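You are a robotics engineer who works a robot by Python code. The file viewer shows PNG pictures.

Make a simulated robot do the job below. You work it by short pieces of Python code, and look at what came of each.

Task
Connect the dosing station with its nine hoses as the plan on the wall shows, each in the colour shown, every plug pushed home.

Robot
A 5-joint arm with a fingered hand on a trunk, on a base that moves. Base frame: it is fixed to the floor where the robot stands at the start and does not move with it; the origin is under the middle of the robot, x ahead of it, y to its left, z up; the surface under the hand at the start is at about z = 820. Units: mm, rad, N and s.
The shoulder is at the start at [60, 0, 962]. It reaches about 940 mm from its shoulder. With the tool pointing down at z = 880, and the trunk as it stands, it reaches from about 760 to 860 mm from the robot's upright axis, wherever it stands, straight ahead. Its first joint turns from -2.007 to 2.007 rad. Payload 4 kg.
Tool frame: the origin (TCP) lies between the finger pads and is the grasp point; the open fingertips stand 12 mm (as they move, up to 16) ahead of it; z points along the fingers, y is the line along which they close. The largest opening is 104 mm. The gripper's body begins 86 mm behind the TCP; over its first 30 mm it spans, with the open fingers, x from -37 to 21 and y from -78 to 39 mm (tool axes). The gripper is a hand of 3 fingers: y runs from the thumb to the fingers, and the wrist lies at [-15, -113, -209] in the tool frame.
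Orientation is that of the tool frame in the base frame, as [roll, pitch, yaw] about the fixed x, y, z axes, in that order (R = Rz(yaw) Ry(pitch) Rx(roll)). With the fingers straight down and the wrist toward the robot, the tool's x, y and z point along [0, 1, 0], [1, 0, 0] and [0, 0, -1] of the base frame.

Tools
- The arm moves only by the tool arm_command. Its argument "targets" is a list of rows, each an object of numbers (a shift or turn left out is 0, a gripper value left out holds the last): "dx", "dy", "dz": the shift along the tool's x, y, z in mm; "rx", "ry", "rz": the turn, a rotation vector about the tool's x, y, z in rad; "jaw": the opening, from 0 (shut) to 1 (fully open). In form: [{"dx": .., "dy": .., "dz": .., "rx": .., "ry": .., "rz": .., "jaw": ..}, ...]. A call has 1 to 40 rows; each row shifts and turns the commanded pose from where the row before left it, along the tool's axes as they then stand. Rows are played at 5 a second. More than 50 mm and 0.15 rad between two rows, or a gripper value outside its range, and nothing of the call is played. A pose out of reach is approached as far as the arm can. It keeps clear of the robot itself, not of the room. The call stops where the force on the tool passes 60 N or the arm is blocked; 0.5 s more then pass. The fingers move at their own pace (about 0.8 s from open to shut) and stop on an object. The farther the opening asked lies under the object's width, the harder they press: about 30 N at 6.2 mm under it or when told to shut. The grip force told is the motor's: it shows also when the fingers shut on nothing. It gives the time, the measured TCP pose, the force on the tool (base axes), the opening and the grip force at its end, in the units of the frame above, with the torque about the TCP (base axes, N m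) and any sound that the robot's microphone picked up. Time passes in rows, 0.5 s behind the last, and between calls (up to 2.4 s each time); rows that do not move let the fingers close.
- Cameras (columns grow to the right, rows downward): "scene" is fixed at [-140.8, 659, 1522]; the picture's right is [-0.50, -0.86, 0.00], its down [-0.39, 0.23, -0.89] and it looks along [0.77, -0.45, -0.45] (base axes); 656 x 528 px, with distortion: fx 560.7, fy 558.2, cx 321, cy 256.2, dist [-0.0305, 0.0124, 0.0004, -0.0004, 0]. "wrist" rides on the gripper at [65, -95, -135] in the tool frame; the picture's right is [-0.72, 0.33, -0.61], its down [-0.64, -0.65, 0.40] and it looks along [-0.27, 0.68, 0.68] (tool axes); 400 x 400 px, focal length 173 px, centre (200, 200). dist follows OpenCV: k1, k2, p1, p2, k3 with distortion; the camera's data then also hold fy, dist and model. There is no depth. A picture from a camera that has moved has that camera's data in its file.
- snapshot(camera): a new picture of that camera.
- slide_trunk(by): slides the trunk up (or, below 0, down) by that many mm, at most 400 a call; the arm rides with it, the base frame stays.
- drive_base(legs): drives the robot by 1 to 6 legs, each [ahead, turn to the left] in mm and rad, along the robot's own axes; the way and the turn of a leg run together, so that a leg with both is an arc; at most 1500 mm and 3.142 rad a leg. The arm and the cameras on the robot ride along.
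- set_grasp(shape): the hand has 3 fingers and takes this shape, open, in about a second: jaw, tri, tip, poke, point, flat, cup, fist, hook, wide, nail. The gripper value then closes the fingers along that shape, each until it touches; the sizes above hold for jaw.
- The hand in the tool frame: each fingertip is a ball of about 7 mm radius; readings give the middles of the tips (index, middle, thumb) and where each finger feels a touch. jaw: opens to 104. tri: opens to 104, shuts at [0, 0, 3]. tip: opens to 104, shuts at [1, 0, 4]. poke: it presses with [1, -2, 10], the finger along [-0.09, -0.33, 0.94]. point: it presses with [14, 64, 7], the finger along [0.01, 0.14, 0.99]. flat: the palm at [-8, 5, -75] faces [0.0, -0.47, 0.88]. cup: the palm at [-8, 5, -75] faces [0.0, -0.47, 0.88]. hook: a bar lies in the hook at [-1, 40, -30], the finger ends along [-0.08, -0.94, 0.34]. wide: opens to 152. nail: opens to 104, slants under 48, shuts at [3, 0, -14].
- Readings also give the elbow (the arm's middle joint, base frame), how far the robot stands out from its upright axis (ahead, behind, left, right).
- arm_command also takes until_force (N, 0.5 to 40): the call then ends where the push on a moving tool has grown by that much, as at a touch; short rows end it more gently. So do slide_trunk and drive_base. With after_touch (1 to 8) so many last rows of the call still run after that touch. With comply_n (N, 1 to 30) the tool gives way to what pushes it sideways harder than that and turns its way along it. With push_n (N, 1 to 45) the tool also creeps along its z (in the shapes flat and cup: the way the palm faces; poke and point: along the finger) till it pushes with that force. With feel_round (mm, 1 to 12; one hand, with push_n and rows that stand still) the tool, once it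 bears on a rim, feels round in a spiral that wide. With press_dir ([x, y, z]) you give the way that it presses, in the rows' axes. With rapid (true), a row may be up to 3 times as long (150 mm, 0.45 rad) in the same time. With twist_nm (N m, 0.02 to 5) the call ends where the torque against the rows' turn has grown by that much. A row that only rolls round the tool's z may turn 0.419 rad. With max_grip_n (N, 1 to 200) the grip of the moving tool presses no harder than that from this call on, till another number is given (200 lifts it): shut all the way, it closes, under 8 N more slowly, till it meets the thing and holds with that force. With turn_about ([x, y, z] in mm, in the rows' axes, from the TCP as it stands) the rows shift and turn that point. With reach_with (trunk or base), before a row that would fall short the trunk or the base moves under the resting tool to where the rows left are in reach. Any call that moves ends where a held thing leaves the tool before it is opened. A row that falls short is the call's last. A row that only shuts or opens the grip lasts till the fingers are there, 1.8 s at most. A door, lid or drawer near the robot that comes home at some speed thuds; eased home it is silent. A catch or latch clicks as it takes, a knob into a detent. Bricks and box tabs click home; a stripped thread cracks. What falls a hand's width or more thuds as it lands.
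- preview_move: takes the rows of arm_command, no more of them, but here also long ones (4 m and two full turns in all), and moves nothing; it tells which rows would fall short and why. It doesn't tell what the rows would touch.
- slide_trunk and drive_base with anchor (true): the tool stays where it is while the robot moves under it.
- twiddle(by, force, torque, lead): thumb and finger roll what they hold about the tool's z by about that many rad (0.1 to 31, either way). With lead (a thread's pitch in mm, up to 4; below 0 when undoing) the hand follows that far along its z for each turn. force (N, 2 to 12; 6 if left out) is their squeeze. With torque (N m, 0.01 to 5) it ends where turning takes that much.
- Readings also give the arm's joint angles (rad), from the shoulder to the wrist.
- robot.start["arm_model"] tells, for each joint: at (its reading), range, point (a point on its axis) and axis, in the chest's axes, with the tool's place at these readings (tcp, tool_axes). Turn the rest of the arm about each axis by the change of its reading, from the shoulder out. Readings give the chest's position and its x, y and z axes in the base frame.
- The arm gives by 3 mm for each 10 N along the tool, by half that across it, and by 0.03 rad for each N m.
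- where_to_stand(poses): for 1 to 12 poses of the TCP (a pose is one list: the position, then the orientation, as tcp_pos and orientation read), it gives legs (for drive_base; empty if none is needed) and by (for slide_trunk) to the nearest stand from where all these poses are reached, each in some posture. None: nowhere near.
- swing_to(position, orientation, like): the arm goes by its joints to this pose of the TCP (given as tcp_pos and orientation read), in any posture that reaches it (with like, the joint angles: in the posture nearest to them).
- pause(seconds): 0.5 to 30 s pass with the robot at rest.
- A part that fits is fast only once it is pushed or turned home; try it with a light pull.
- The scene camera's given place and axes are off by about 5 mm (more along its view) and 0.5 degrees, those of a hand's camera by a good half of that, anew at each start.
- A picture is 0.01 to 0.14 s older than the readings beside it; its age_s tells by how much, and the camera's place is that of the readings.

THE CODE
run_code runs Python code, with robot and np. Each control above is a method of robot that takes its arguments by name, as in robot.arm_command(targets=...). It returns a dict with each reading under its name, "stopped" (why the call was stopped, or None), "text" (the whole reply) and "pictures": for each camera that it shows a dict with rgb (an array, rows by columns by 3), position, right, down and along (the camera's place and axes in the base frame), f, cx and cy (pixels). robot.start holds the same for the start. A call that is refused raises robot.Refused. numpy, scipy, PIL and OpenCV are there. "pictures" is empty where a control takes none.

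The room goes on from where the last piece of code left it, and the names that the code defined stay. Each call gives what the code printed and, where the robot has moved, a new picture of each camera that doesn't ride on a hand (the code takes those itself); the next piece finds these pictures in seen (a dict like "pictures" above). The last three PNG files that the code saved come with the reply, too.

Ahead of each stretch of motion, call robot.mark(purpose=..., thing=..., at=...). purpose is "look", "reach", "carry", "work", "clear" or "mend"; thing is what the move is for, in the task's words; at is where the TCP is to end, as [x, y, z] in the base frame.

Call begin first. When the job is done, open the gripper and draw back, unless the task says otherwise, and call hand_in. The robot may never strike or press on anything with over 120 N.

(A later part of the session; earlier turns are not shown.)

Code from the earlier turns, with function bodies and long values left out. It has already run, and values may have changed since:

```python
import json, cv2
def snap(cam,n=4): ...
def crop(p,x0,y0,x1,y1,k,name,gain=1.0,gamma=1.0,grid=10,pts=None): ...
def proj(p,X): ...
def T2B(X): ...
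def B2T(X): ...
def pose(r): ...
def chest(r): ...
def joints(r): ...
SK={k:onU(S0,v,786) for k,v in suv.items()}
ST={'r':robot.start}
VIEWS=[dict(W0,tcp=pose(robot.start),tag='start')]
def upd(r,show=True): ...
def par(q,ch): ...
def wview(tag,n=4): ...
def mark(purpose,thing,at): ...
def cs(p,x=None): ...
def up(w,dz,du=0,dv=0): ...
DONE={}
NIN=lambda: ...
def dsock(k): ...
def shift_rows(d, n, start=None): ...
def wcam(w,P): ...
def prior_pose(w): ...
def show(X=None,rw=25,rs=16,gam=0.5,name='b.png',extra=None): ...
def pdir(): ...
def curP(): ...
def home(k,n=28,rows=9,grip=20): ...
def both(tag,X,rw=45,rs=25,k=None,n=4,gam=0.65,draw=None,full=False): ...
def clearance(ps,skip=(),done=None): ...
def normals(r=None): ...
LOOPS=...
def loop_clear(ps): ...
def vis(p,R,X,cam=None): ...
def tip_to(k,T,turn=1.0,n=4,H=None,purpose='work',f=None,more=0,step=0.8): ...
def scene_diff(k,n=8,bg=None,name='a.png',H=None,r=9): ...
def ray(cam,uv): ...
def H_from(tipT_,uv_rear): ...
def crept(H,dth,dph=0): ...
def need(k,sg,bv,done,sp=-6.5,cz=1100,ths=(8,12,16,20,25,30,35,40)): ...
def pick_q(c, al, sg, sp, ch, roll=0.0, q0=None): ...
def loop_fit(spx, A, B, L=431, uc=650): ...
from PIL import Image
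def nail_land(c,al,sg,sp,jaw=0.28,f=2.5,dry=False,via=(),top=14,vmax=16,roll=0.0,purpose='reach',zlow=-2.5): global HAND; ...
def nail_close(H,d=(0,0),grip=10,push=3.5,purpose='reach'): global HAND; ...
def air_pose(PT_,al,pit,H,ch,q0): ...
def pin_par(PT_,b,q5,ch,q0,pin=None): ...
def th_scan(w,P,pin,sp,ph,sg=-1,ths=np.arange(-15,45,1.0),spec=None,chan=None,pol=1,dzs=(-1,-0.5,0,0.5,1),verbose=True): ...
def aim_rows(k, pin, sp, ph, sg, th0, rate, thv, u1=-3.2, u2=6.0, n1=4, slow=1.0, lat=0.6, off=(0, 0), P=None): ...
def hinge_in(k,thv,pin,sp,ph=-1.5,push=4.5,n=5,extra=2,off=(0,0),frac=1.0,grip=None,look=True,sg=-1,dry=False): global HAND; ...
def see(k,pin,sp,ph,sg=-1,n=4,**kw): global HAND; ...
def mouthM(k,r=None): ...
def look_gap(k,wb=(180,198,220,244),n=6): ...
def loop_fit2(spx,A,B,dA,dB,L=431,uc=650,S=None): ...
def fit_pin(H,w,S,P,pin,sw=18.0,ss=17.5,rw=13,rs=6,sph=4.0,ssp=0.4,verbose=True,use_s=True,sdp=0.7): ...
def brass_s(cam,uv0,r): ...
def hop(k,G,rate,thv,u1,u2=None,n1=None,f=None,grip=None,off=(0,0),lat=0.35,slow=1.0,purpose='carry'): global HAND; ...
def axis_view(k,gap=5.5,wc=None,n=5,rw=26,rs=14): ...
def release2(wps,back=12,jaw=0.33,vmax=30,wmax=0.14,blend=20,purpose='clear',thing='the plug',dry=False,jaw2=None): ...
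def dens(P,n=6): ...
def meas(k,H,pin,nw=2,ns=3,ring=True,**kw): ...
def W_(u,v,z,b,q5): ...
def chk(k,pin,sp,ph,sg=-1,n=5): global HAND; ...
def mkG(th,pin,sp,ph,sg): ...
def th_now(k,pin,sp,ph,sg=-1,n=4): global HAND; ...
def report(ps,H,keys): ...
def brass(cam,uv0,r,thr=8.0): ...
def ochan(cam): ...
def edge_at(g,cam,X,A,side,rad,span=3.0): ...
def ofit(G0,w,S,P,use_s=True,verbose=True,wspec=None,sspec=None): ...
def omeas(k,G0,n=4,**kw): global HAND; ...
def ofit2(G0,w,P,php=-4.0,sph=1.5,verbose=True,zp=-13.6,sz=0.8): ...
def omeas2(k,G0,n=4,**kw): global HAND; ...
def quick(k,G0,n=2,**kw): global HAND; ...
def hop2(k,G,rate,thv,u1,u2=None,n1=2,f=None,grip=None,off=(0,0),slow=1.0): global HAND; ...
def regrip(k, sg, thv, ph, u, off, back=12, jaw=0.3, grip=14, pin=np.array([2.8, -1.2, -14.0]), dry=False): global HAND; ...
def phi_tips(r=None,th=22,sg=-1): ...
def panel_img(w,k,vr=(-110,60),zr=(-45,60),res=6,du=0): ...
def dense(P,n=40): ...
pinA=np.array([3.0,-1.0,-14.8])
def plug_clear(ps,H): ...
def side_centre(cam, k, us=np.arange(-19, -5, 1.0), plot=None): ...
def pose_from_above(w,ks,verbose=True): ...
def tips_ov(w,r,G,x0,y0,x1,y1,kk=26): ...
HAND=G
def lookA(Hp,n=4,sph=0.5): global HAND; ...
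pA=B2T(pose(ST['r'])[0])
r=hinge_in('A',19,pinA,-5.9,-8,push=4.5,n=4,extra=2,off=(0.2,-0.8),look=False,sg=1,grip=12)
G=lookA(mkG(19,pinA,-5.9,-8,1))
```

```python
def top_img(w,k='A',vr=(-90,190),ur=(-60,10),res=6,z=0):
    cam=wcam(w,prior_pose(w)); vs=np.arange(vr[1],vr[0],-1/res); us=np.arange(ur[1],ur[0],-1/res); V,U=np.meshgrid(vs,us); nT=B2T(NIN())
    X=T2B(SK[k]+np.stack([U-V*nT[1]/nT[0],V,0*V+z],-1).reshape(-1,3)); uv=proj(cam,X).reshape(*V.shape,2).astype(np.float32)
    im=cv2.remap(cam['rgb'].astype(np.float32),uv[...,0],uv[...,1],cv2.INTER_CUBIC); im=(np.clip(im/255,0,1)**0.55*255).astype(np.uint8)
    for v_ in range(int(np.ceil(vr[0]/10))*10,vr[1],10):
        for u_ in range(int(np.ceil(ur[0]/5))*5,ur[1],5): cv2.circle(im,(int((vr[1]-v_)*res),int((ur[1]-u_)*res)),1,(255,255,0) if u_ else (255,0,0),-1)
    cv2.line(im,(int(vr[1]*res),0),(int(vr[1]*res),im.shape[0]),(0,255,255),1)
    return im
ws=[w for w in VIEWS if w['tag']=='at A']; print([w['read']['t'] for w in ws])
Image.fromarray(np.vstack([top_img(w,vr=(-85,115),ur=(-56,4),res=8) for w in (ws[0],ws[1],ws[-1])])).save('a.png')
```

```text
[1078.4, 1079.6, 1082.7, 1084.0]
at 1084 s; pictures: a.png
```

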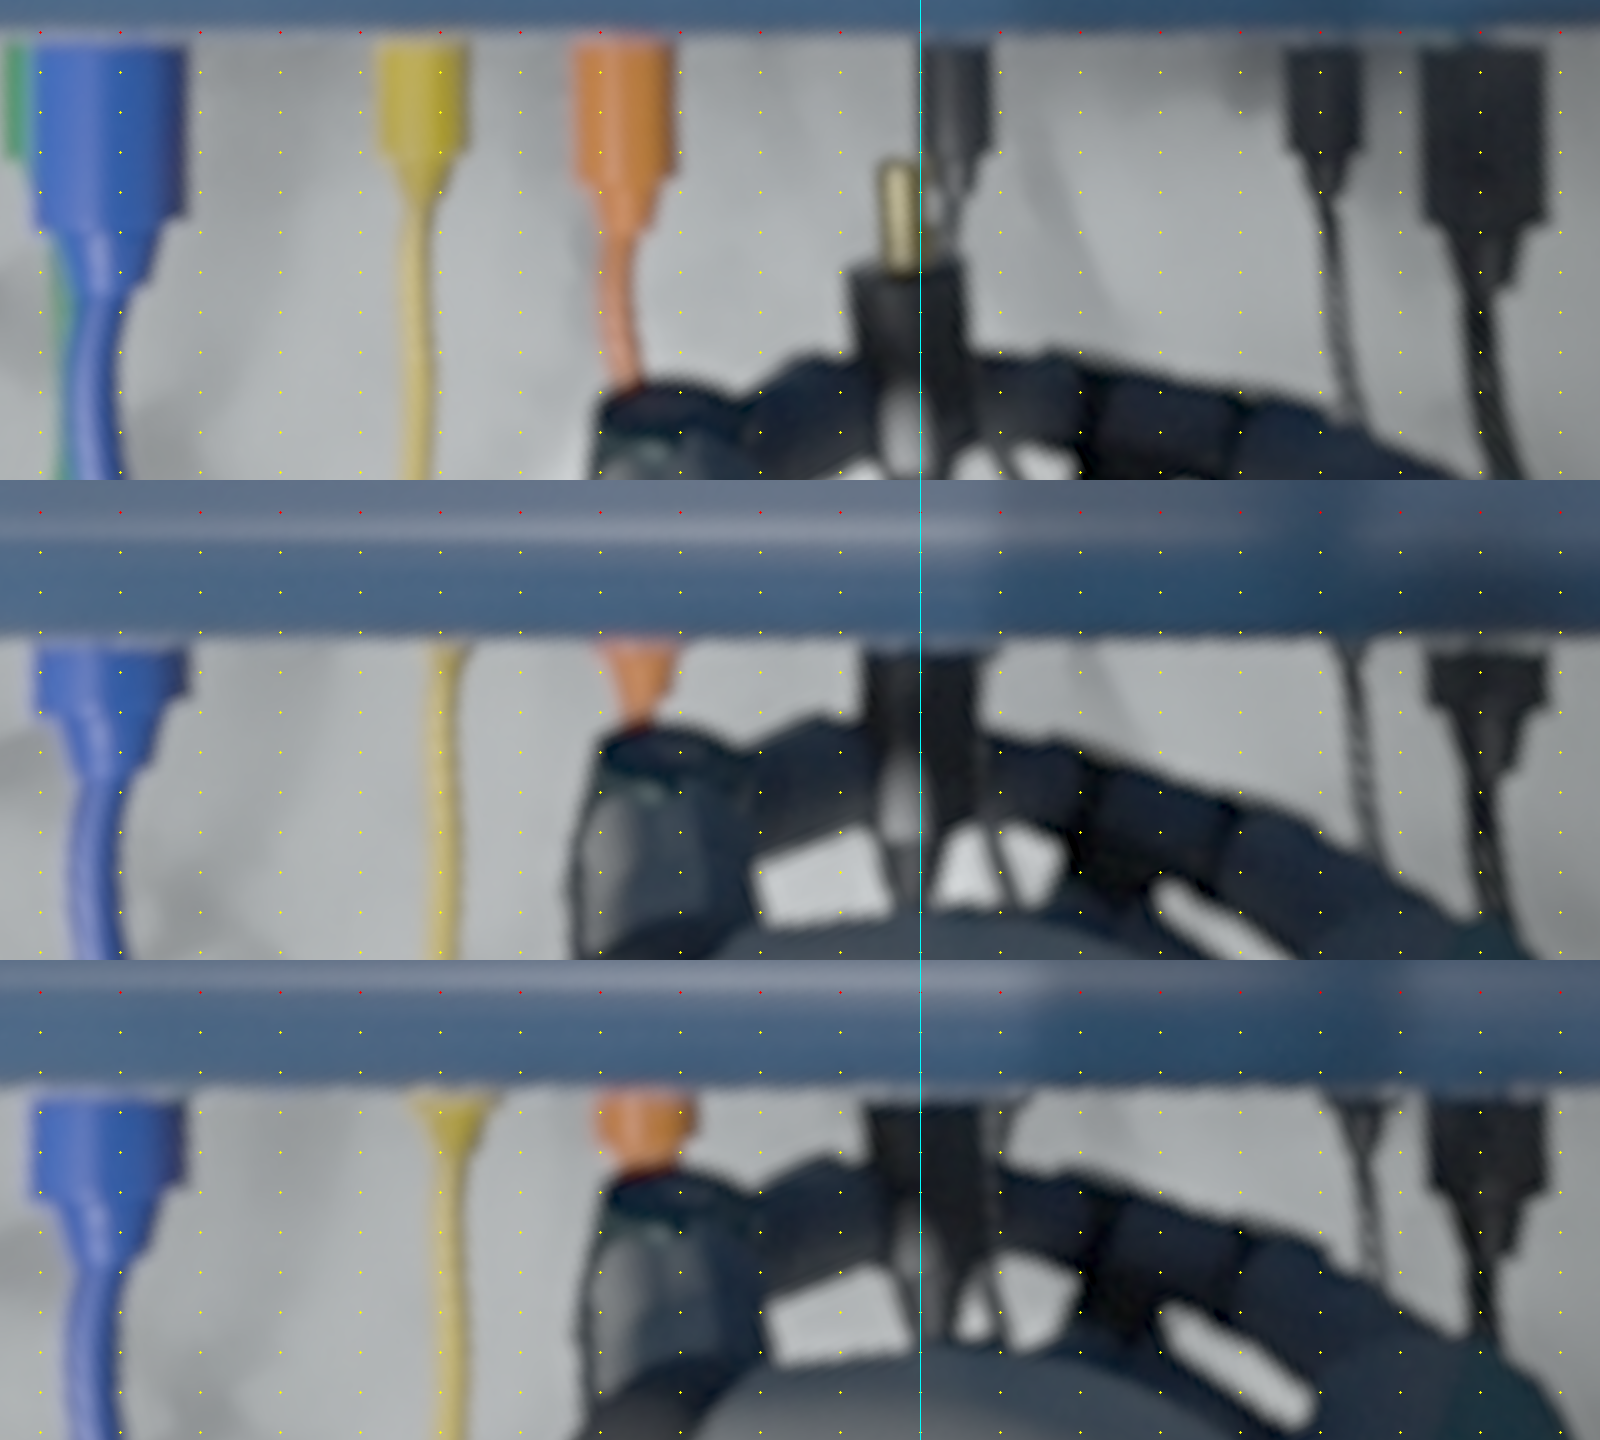

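```python
pA=B2T(pose(ST['r'])[0]); HAND=mkG(19,pinA,-5.9,-8,1)
rows=shift_rows(T2B([0,1.2,-0.3]),1)+[{}]*4; rows[0]['jaw']=0.0
mark('work','push the plug home in A',pose(ST['r'])[0]+NIN()*5)
r=upd(robot.arm_command(targets=rows,push_n=15,press_dir=pdir(),max_grip_n=22)); print(B2T(pose(r)[0])-pA,phi_tips(th=19,sg=1),'HEARD',r.get('heard'))
G=lookA(mkG(19,pinA,-5.9,-8,1)); Image.fromarray(top_img(ST['W'],vr=(-85,115),ur=(-56,4),res=8)).save('a.png')
```

```text
t 1085.5 stop None tcpT [747.53 -35.78 951.1 ] F_T [-10.16  -0.25  -1.9 ] Tq [ 0.02 -0.1  -0.1 ] w 9.2 gf 21.9 tips [[2.9, 11.4, -13.9], [-8.7, -2.9, -58.2], [1.1, -14.5, -16.1]] q [1.24 1.07 1.18 0.71 2.23] base [ 100.64 -342.83] 90.7 cz 1239.2 {'mean force': [-7.67, -0.84, -0.63], 'touch': [[4.1, 7.4, -14.4], None, [3.3, -9.5, -15.6]], "joints allow a turn about the tool's z of": [0.0, 0.0]}
[ 6.2   2.78 -1.9 ] (-5.3340230941380815, array([  2.  ,  -1.55, -15.  ])) HEARD None
theta 19.0 phi -8.0 sp -5.9 pin [  3.   -1.  -14.8] dp [0. 0. 0.] chi 0.0 uw None 0 us None 0
tip [ 7.11  2.15 -2.02] dir [ 0.  -0.1] pinch [-21.79   2.14  -1.97] M [-1. -4. 22.] {'dos': (7.9, 9), 'plug B': (6.5, 6)}
at 1085 s; pictures: scene, b.png, a.png
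```

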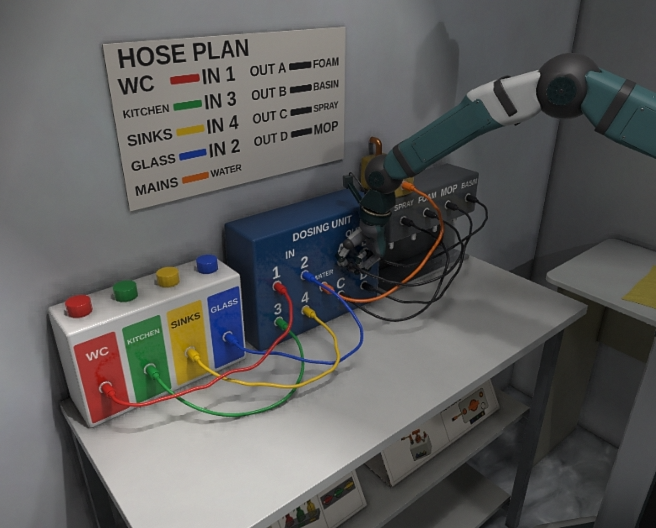

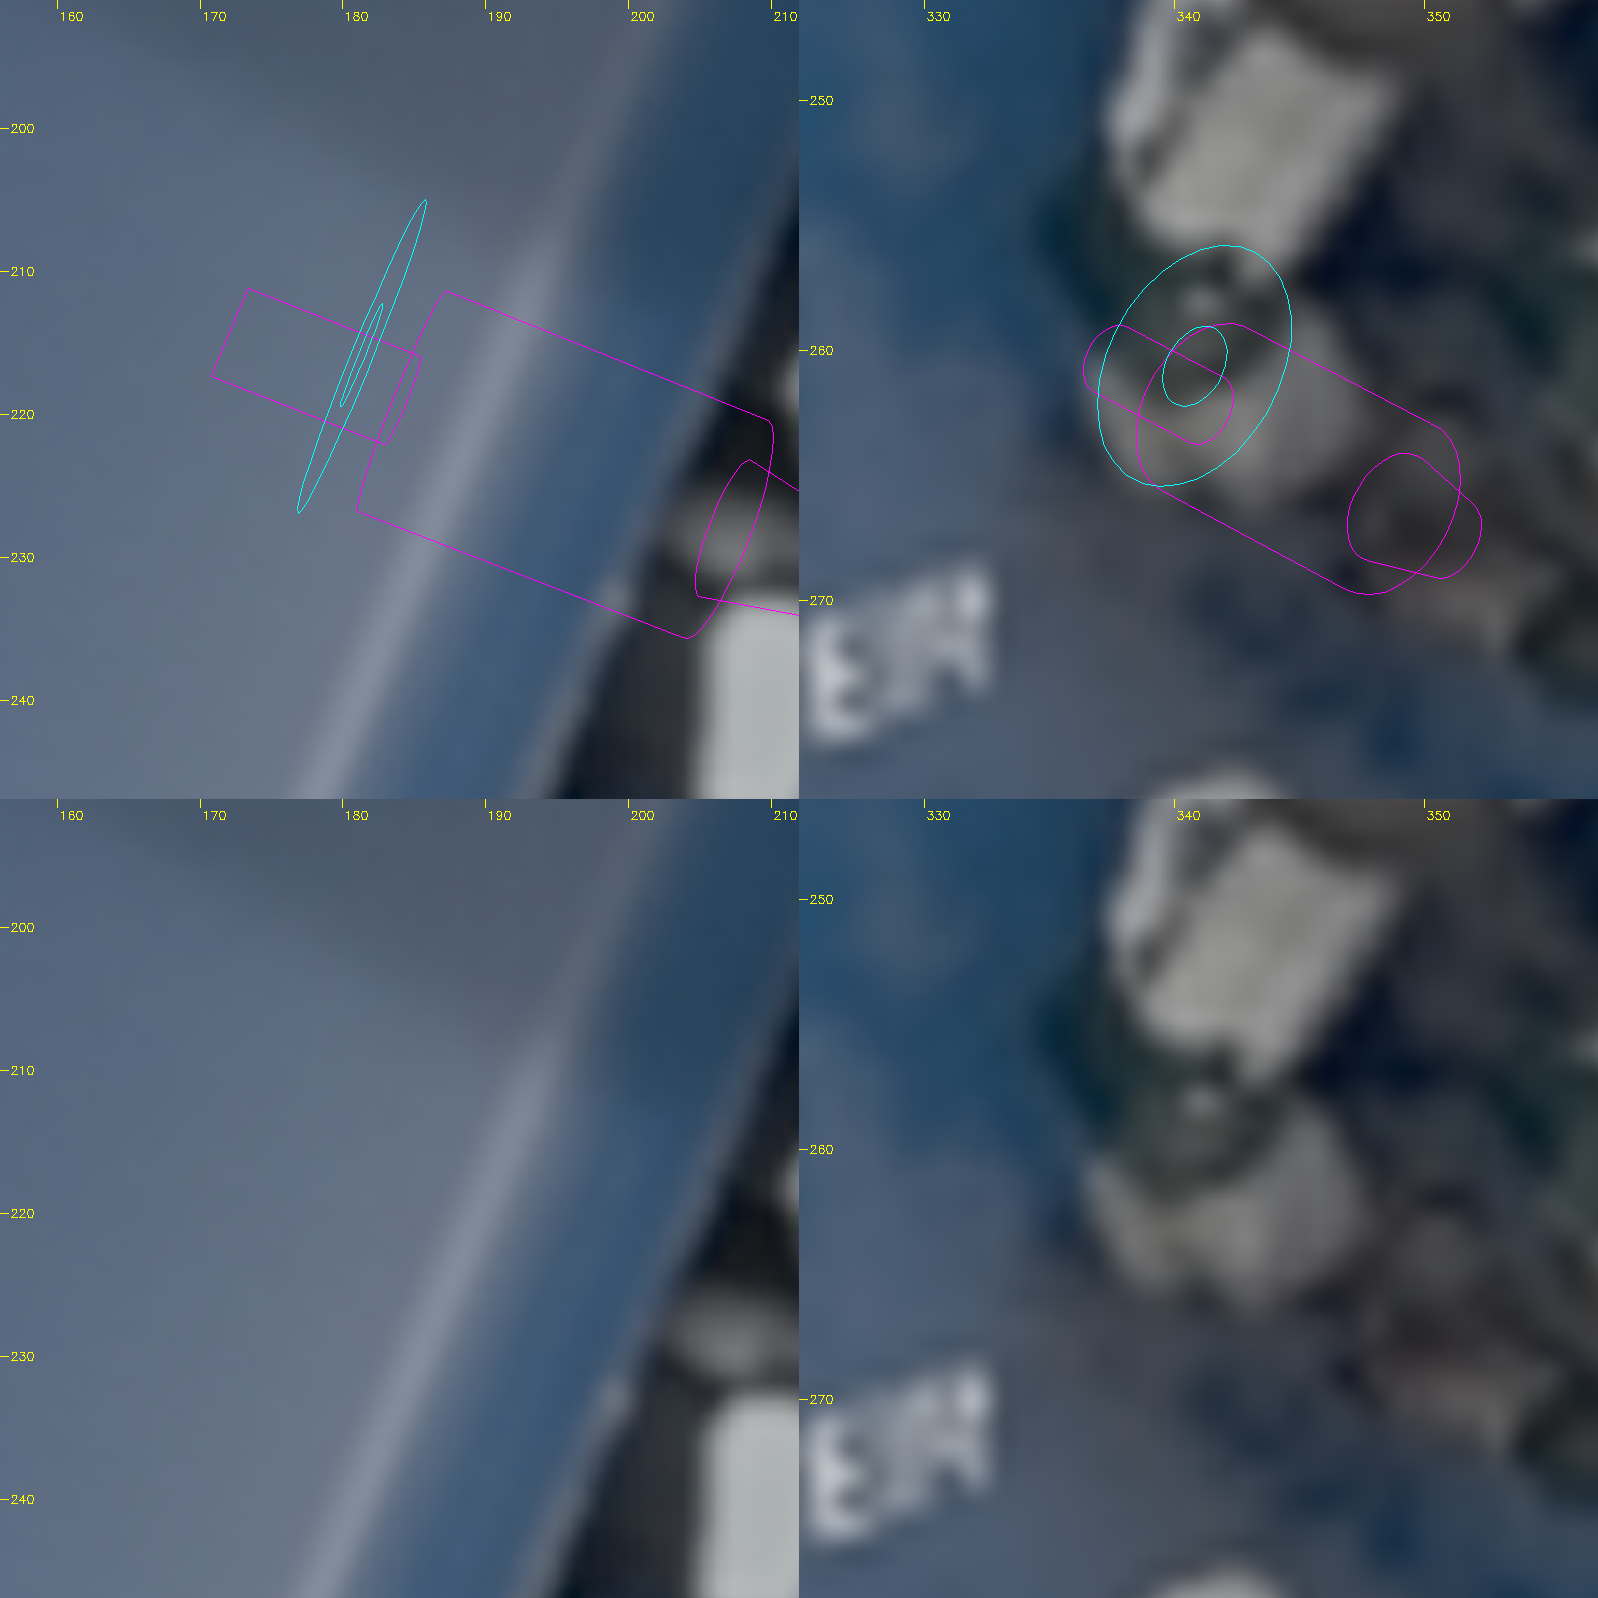

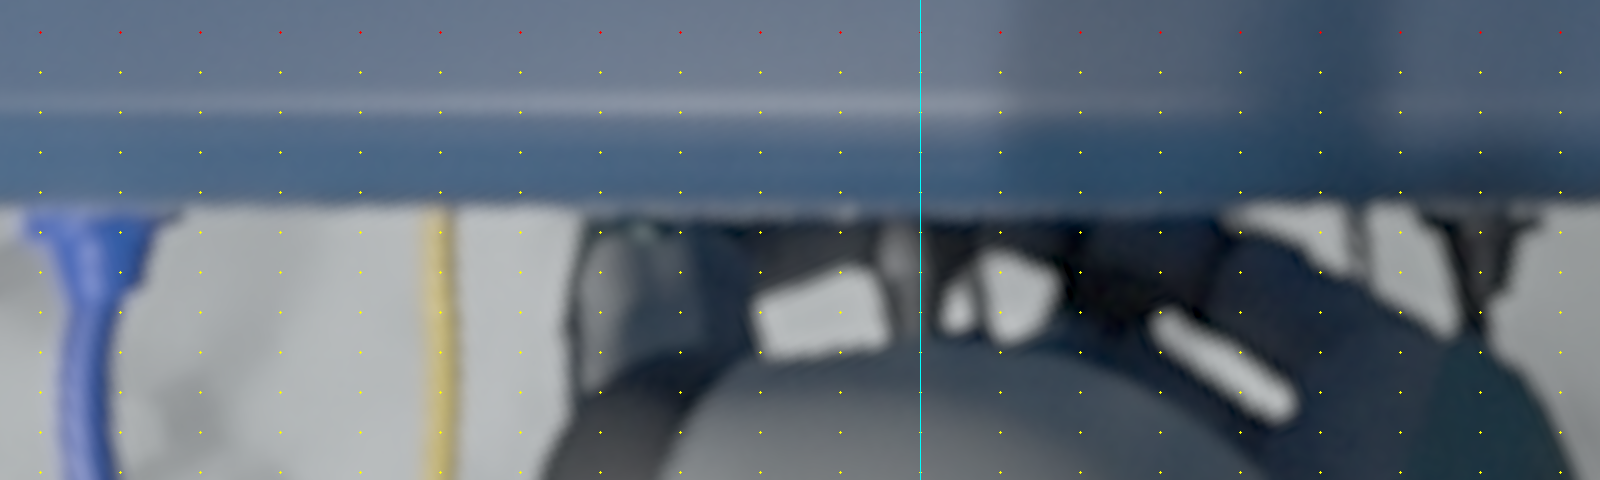

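```python
pA=B2T(pose(ST['r'])[0])
r=home('A',n=28,rows=7,grip=25); print(B2T(pose(r)[0])-pA,phi_tips(th=19,sg=1))
G=lookA(mkG(19,pinA,-5.9,-8,1)); Image.fromarray(top_img(ST['W'],vr=(-85,115),ur=(-56,4),res=8)).save('a.png')
```

```text
t 1087.5 stop None tcpT [759.07 -36.36 951.6 ] F_T [-24.63   5.63  -0.1 ] Tq [-0.06 -0.25 -0.34] w 9.1 gf 24.7 tips [[3.2, 11.0, -13.8], [-8.7, -2.9, -58.2], [-2.1, -12.9, -17.2]] q [1.25 1.11 1.1  0.75 2.23] base [ 100.64 -342.83] 90.7 cz 1239.4 {'mean force': [-19.06, -0.09, -0.79], 'touch': [[3.5, 8.1, -14.0], None, [-1.2, -8.3, -16.5]], "joints allow a turn about the tool's z of": [0.0, 0.0], 'heard': 'snap'}
HEARD snap
[11.55 -0.57  0.5 ] (-14.35884196828254, array([  0.55,  -0.95, -15.5 ]))
theta 19.0 phi -8.0 sp -5.9 pin [  3.   -1.  -14.8] dp [0. 0. 0.] chi 0.0 uw None 0 us None 0
tip [18.06  1.93 -2.1 ] dir [-0.3 -0. ] pinch [-10.84   2.06  -2.09] M [  17.   86. -109.] {'dos': (-3.1, 9), 'plug B': (2.5, 6)}
at 1088 s; pictures: scene, b.png, a.png
```

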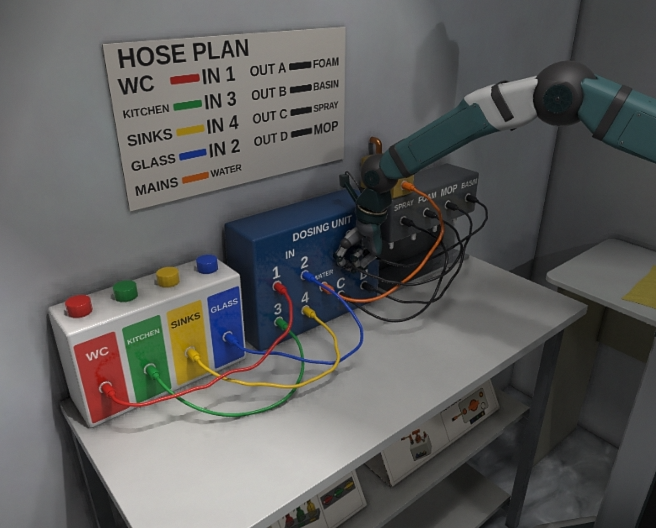

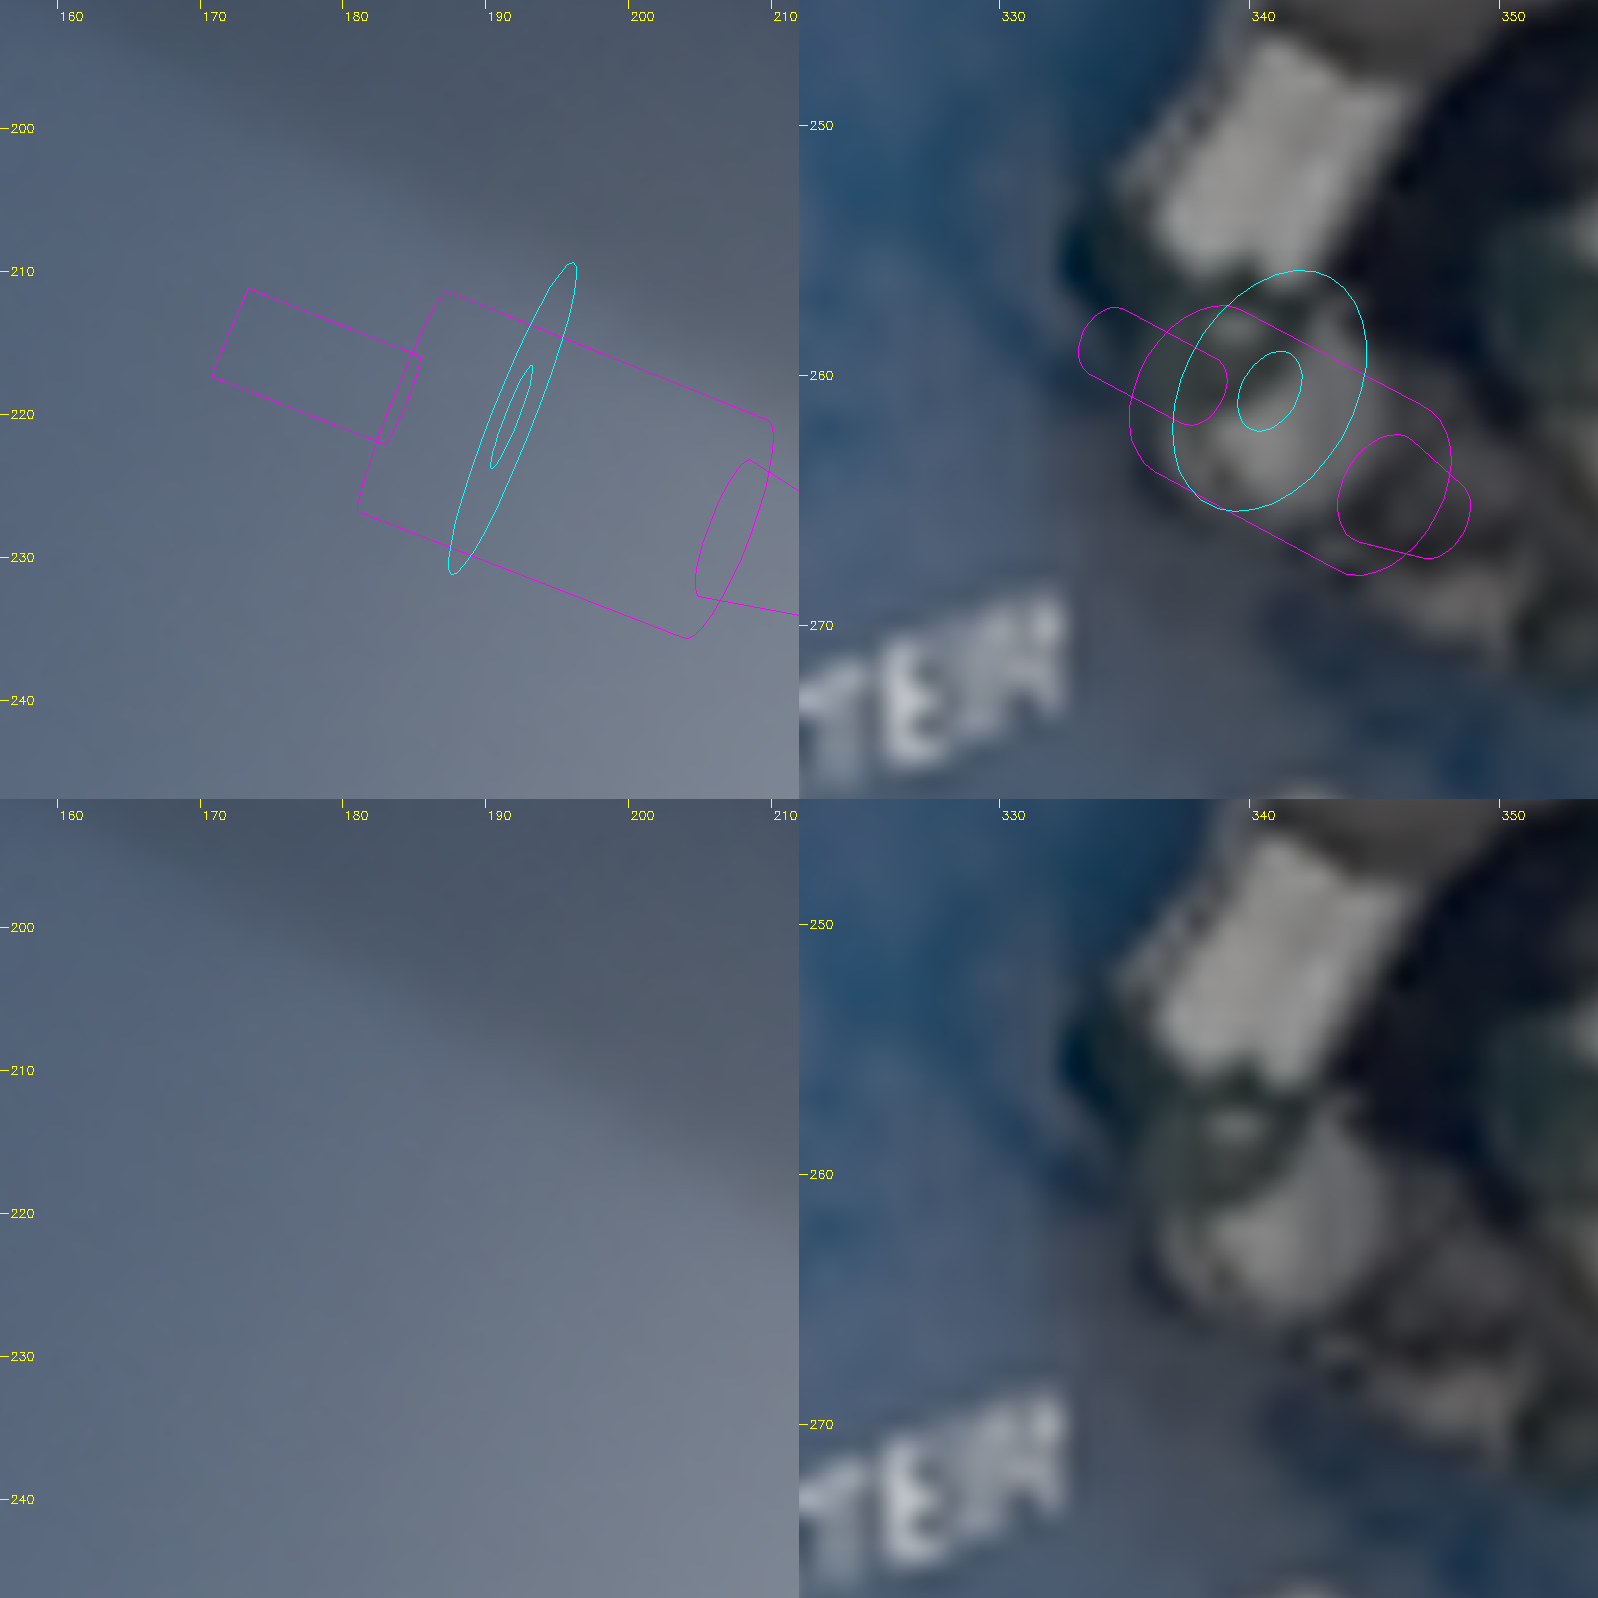

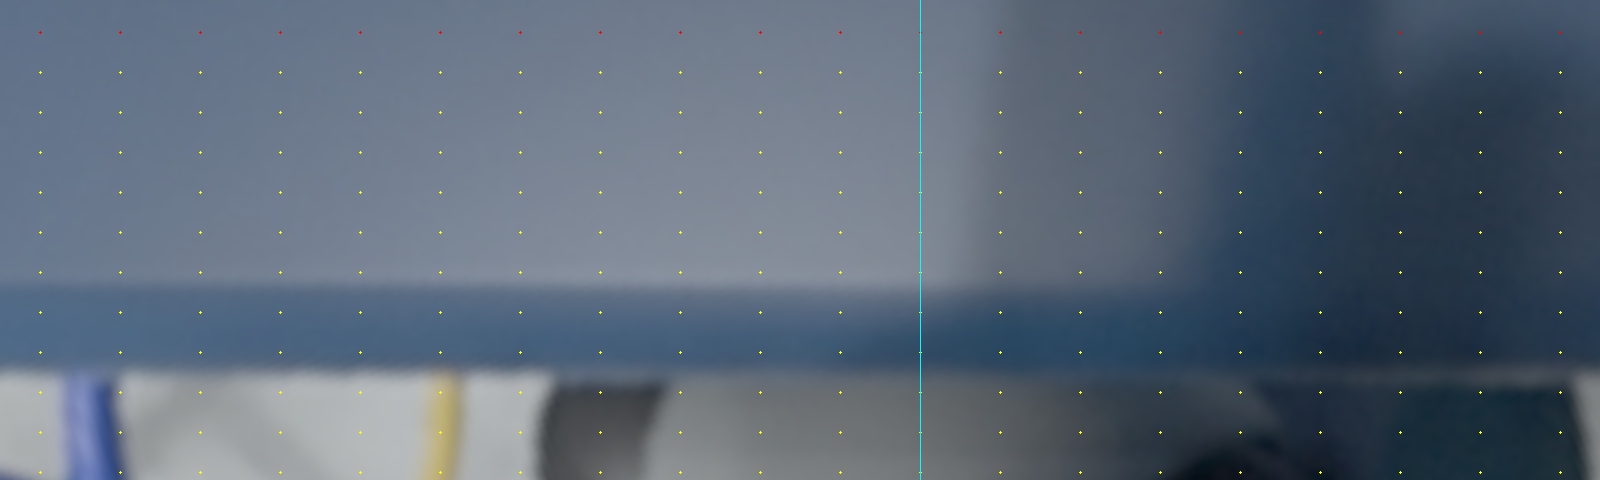

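```python
DONE['A']='black'; ch=chest(ST['r']); q0=joints(ST['r']); s0=par(q0,ch); HAND=mkG(19,pinA,-3,-8,1)
S_=cs(snap('scene',6)); o=crop(S_,325,195,495,330,9,None,gamma=0.7,grid=10)
LOOPS['A-FOAM']=dense([(735,-48,965),(700,-49,962),(665,-57,957),(630,-78,950),(600,-115,942),(583,-165,938),(585,-220,944),(603,-265,960),(635,-298,980),(680,-314,1000),(735,-317,1010)],45)
for u_ in proj(S_,T2B(LOOPS['A-FOAM'])): cv2.circle(o,(int((u_[0]-325)*9),int((u_[1]-195)*9)),3,(255,0,255),-1)
Image.fromarray(o).save('a.png'); print(np.linalg.norm(np.diff(LOOPS['A-FOAM'],axis=0),axis=1).sum())
wps=[up(s0,7,-12,1.5),up(s0,32,-26,1),up(s0,85,-75,-2)+[0,0,0,0,-0.05],up(s0,125,-190,-5)+[0,0,0,-0.05,-0.15]]
ps=release2(wps,back=13,jaw=0.22,vmax=30,wmax=0.12,blend=20,dry=True)
for P_ in ps: print(B2T(P_[0]).round(0),clearance([P_]),loop_clear([P_]))
```

```text
480.84701690187813
{'plug B': (23.0, 4), 'plug A': (18.6, 0)} {} 14 0.04 [ 568.96  -41.44 1077.36]
[[753, -36, 956], [742, -35, 969], [727, -36, 991], [709, -37, 1010], [690, -38, 1030], [667, -39, 1043], [642, -40, 1052], [617, -40, 1061], [592, -41, 1069], [575, -41, 1075], [569, -41, 1077]]
[753. -36. 956.] {'dos': (2.1, 9), 'plug B': (6.3, 4), 'plug A': (-5.3, 0)} {'B-BASIN': (11.5, 6, 0), 'A-FOAM': (2.8, 1, 0)}
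[742. -35. 969.] {'dos': (13.6, 9), 'plug B': (10.6, 4), 'plug A': (-2.1, 0)} {'B-BASIN': (12.6, 4, 0), 'A-FOAM': (-0.3, 0, 0)}
[727. -36. 991.] {'plug B': (23.0, 4), 'plug A': (18.6, 0)} {'B-BASIN': (26.4, 4, 0), 'A-FOAM': (20.3, 0, 0)}
[ 709.  -37. 1010.] {} {}
[ 690.  -38. 1030.] {} {}
[ 667.  -39. 1043.] {} {}
[ 642.  -40. 1052.] {} {}
[ 617.  -40. 1061.] {} {}
[ 592.  -41. 1069.] {} {}
[ 575.  -41. 1075.] {} {}
[ 569.  -41. 1077.] {} {}
at 1088 s; pictures: scene, a.png
```

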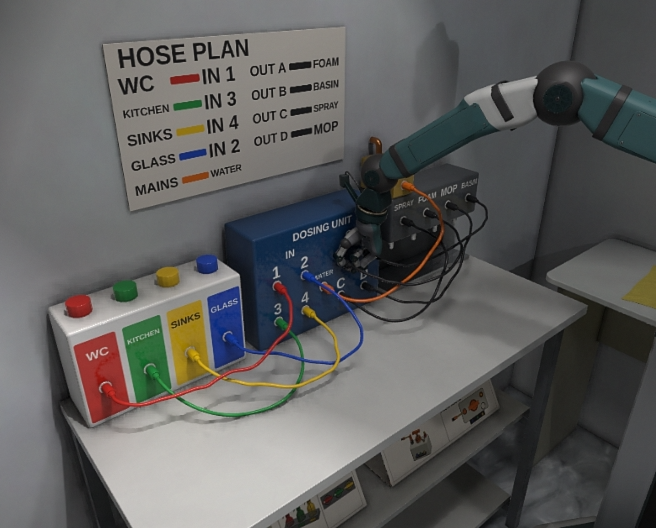

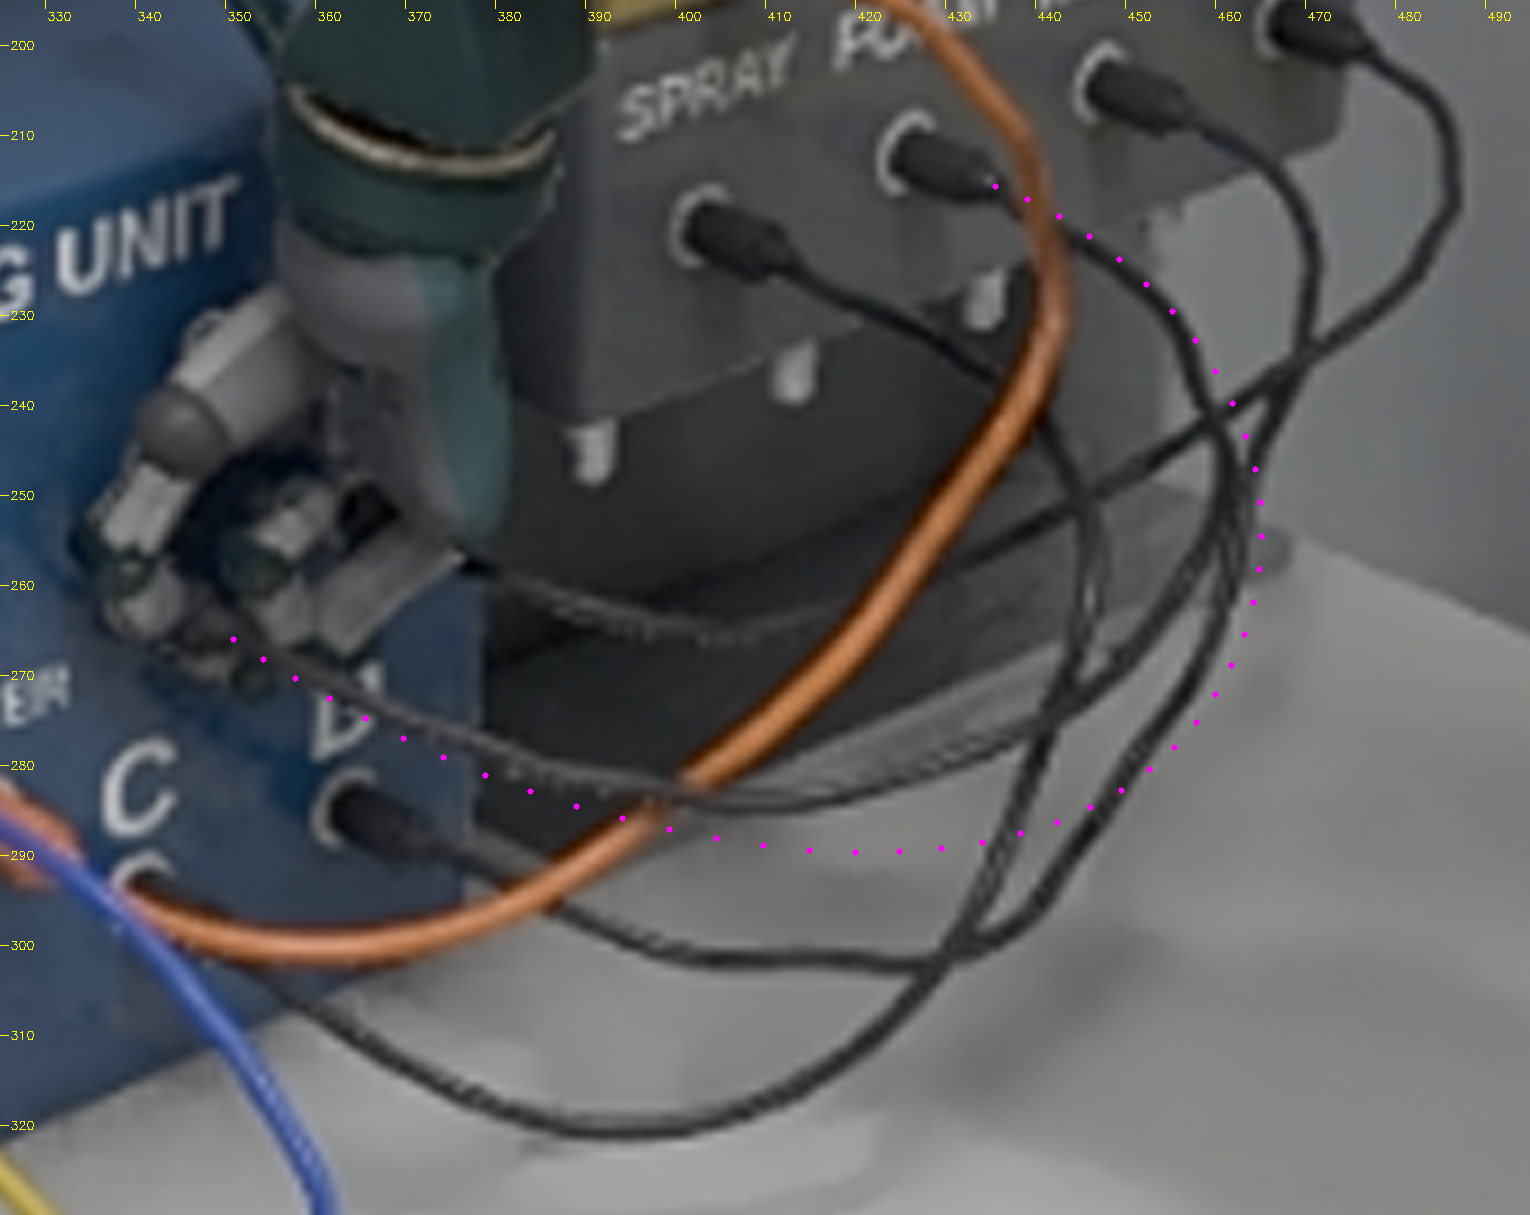

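```python
wps=[up(s0,3,-19,0),up(s0,30,-32,-3),up(s0,85,-75,-4)+[0,0,0,0,-0.05],up(s0,125,-190,-5)+[0,0,0,-0.05,-0.15]]
r=release2(wps,back=13,jaw=0.22,vmax=26,wmax=0.12,blend=14,purpose='clear',thing='the last plug, in A',jaw2=0.6)
w=wview('final',10); w['scene']=ST['S']=snap('scene',10); ST['W']=w
crop(w,0,0,400,400,3.5,'a.png',gamma=0.7,grid=50)
crop(cs(ST['S']),60,150,510,440,4,'b.png',gamma=0.75,grid=50)
```

```text
{'plug B': (13.7, 4), 'plug A': (10.6, 0)} {} 15 0.04 [ 568.96  -41.44 1077.36]
t 1091.0 stop None tcpT [ 564.37  -43.65 1078.2 ] F_T [-0.51 -0.02 -0.6 ] Tq [-0.01  0.   -0.03] w 61.9 gf 0.0 tips [[-0.5, 38.1, -4.0], [-9.1, -4.7, -46.8], [0.6, -38.7, -3.9]] q [1.14 0.41 2.   0.5  2.08] base [ 100.64 -342.83] 90.7 cz 1238.5 {"joints allow a turn about the tool's z of": [0.0, 0.0]}
  err [-4.6  -2.22  0.84]
at 1091 s; pictures: scene, a.png, b.png
```

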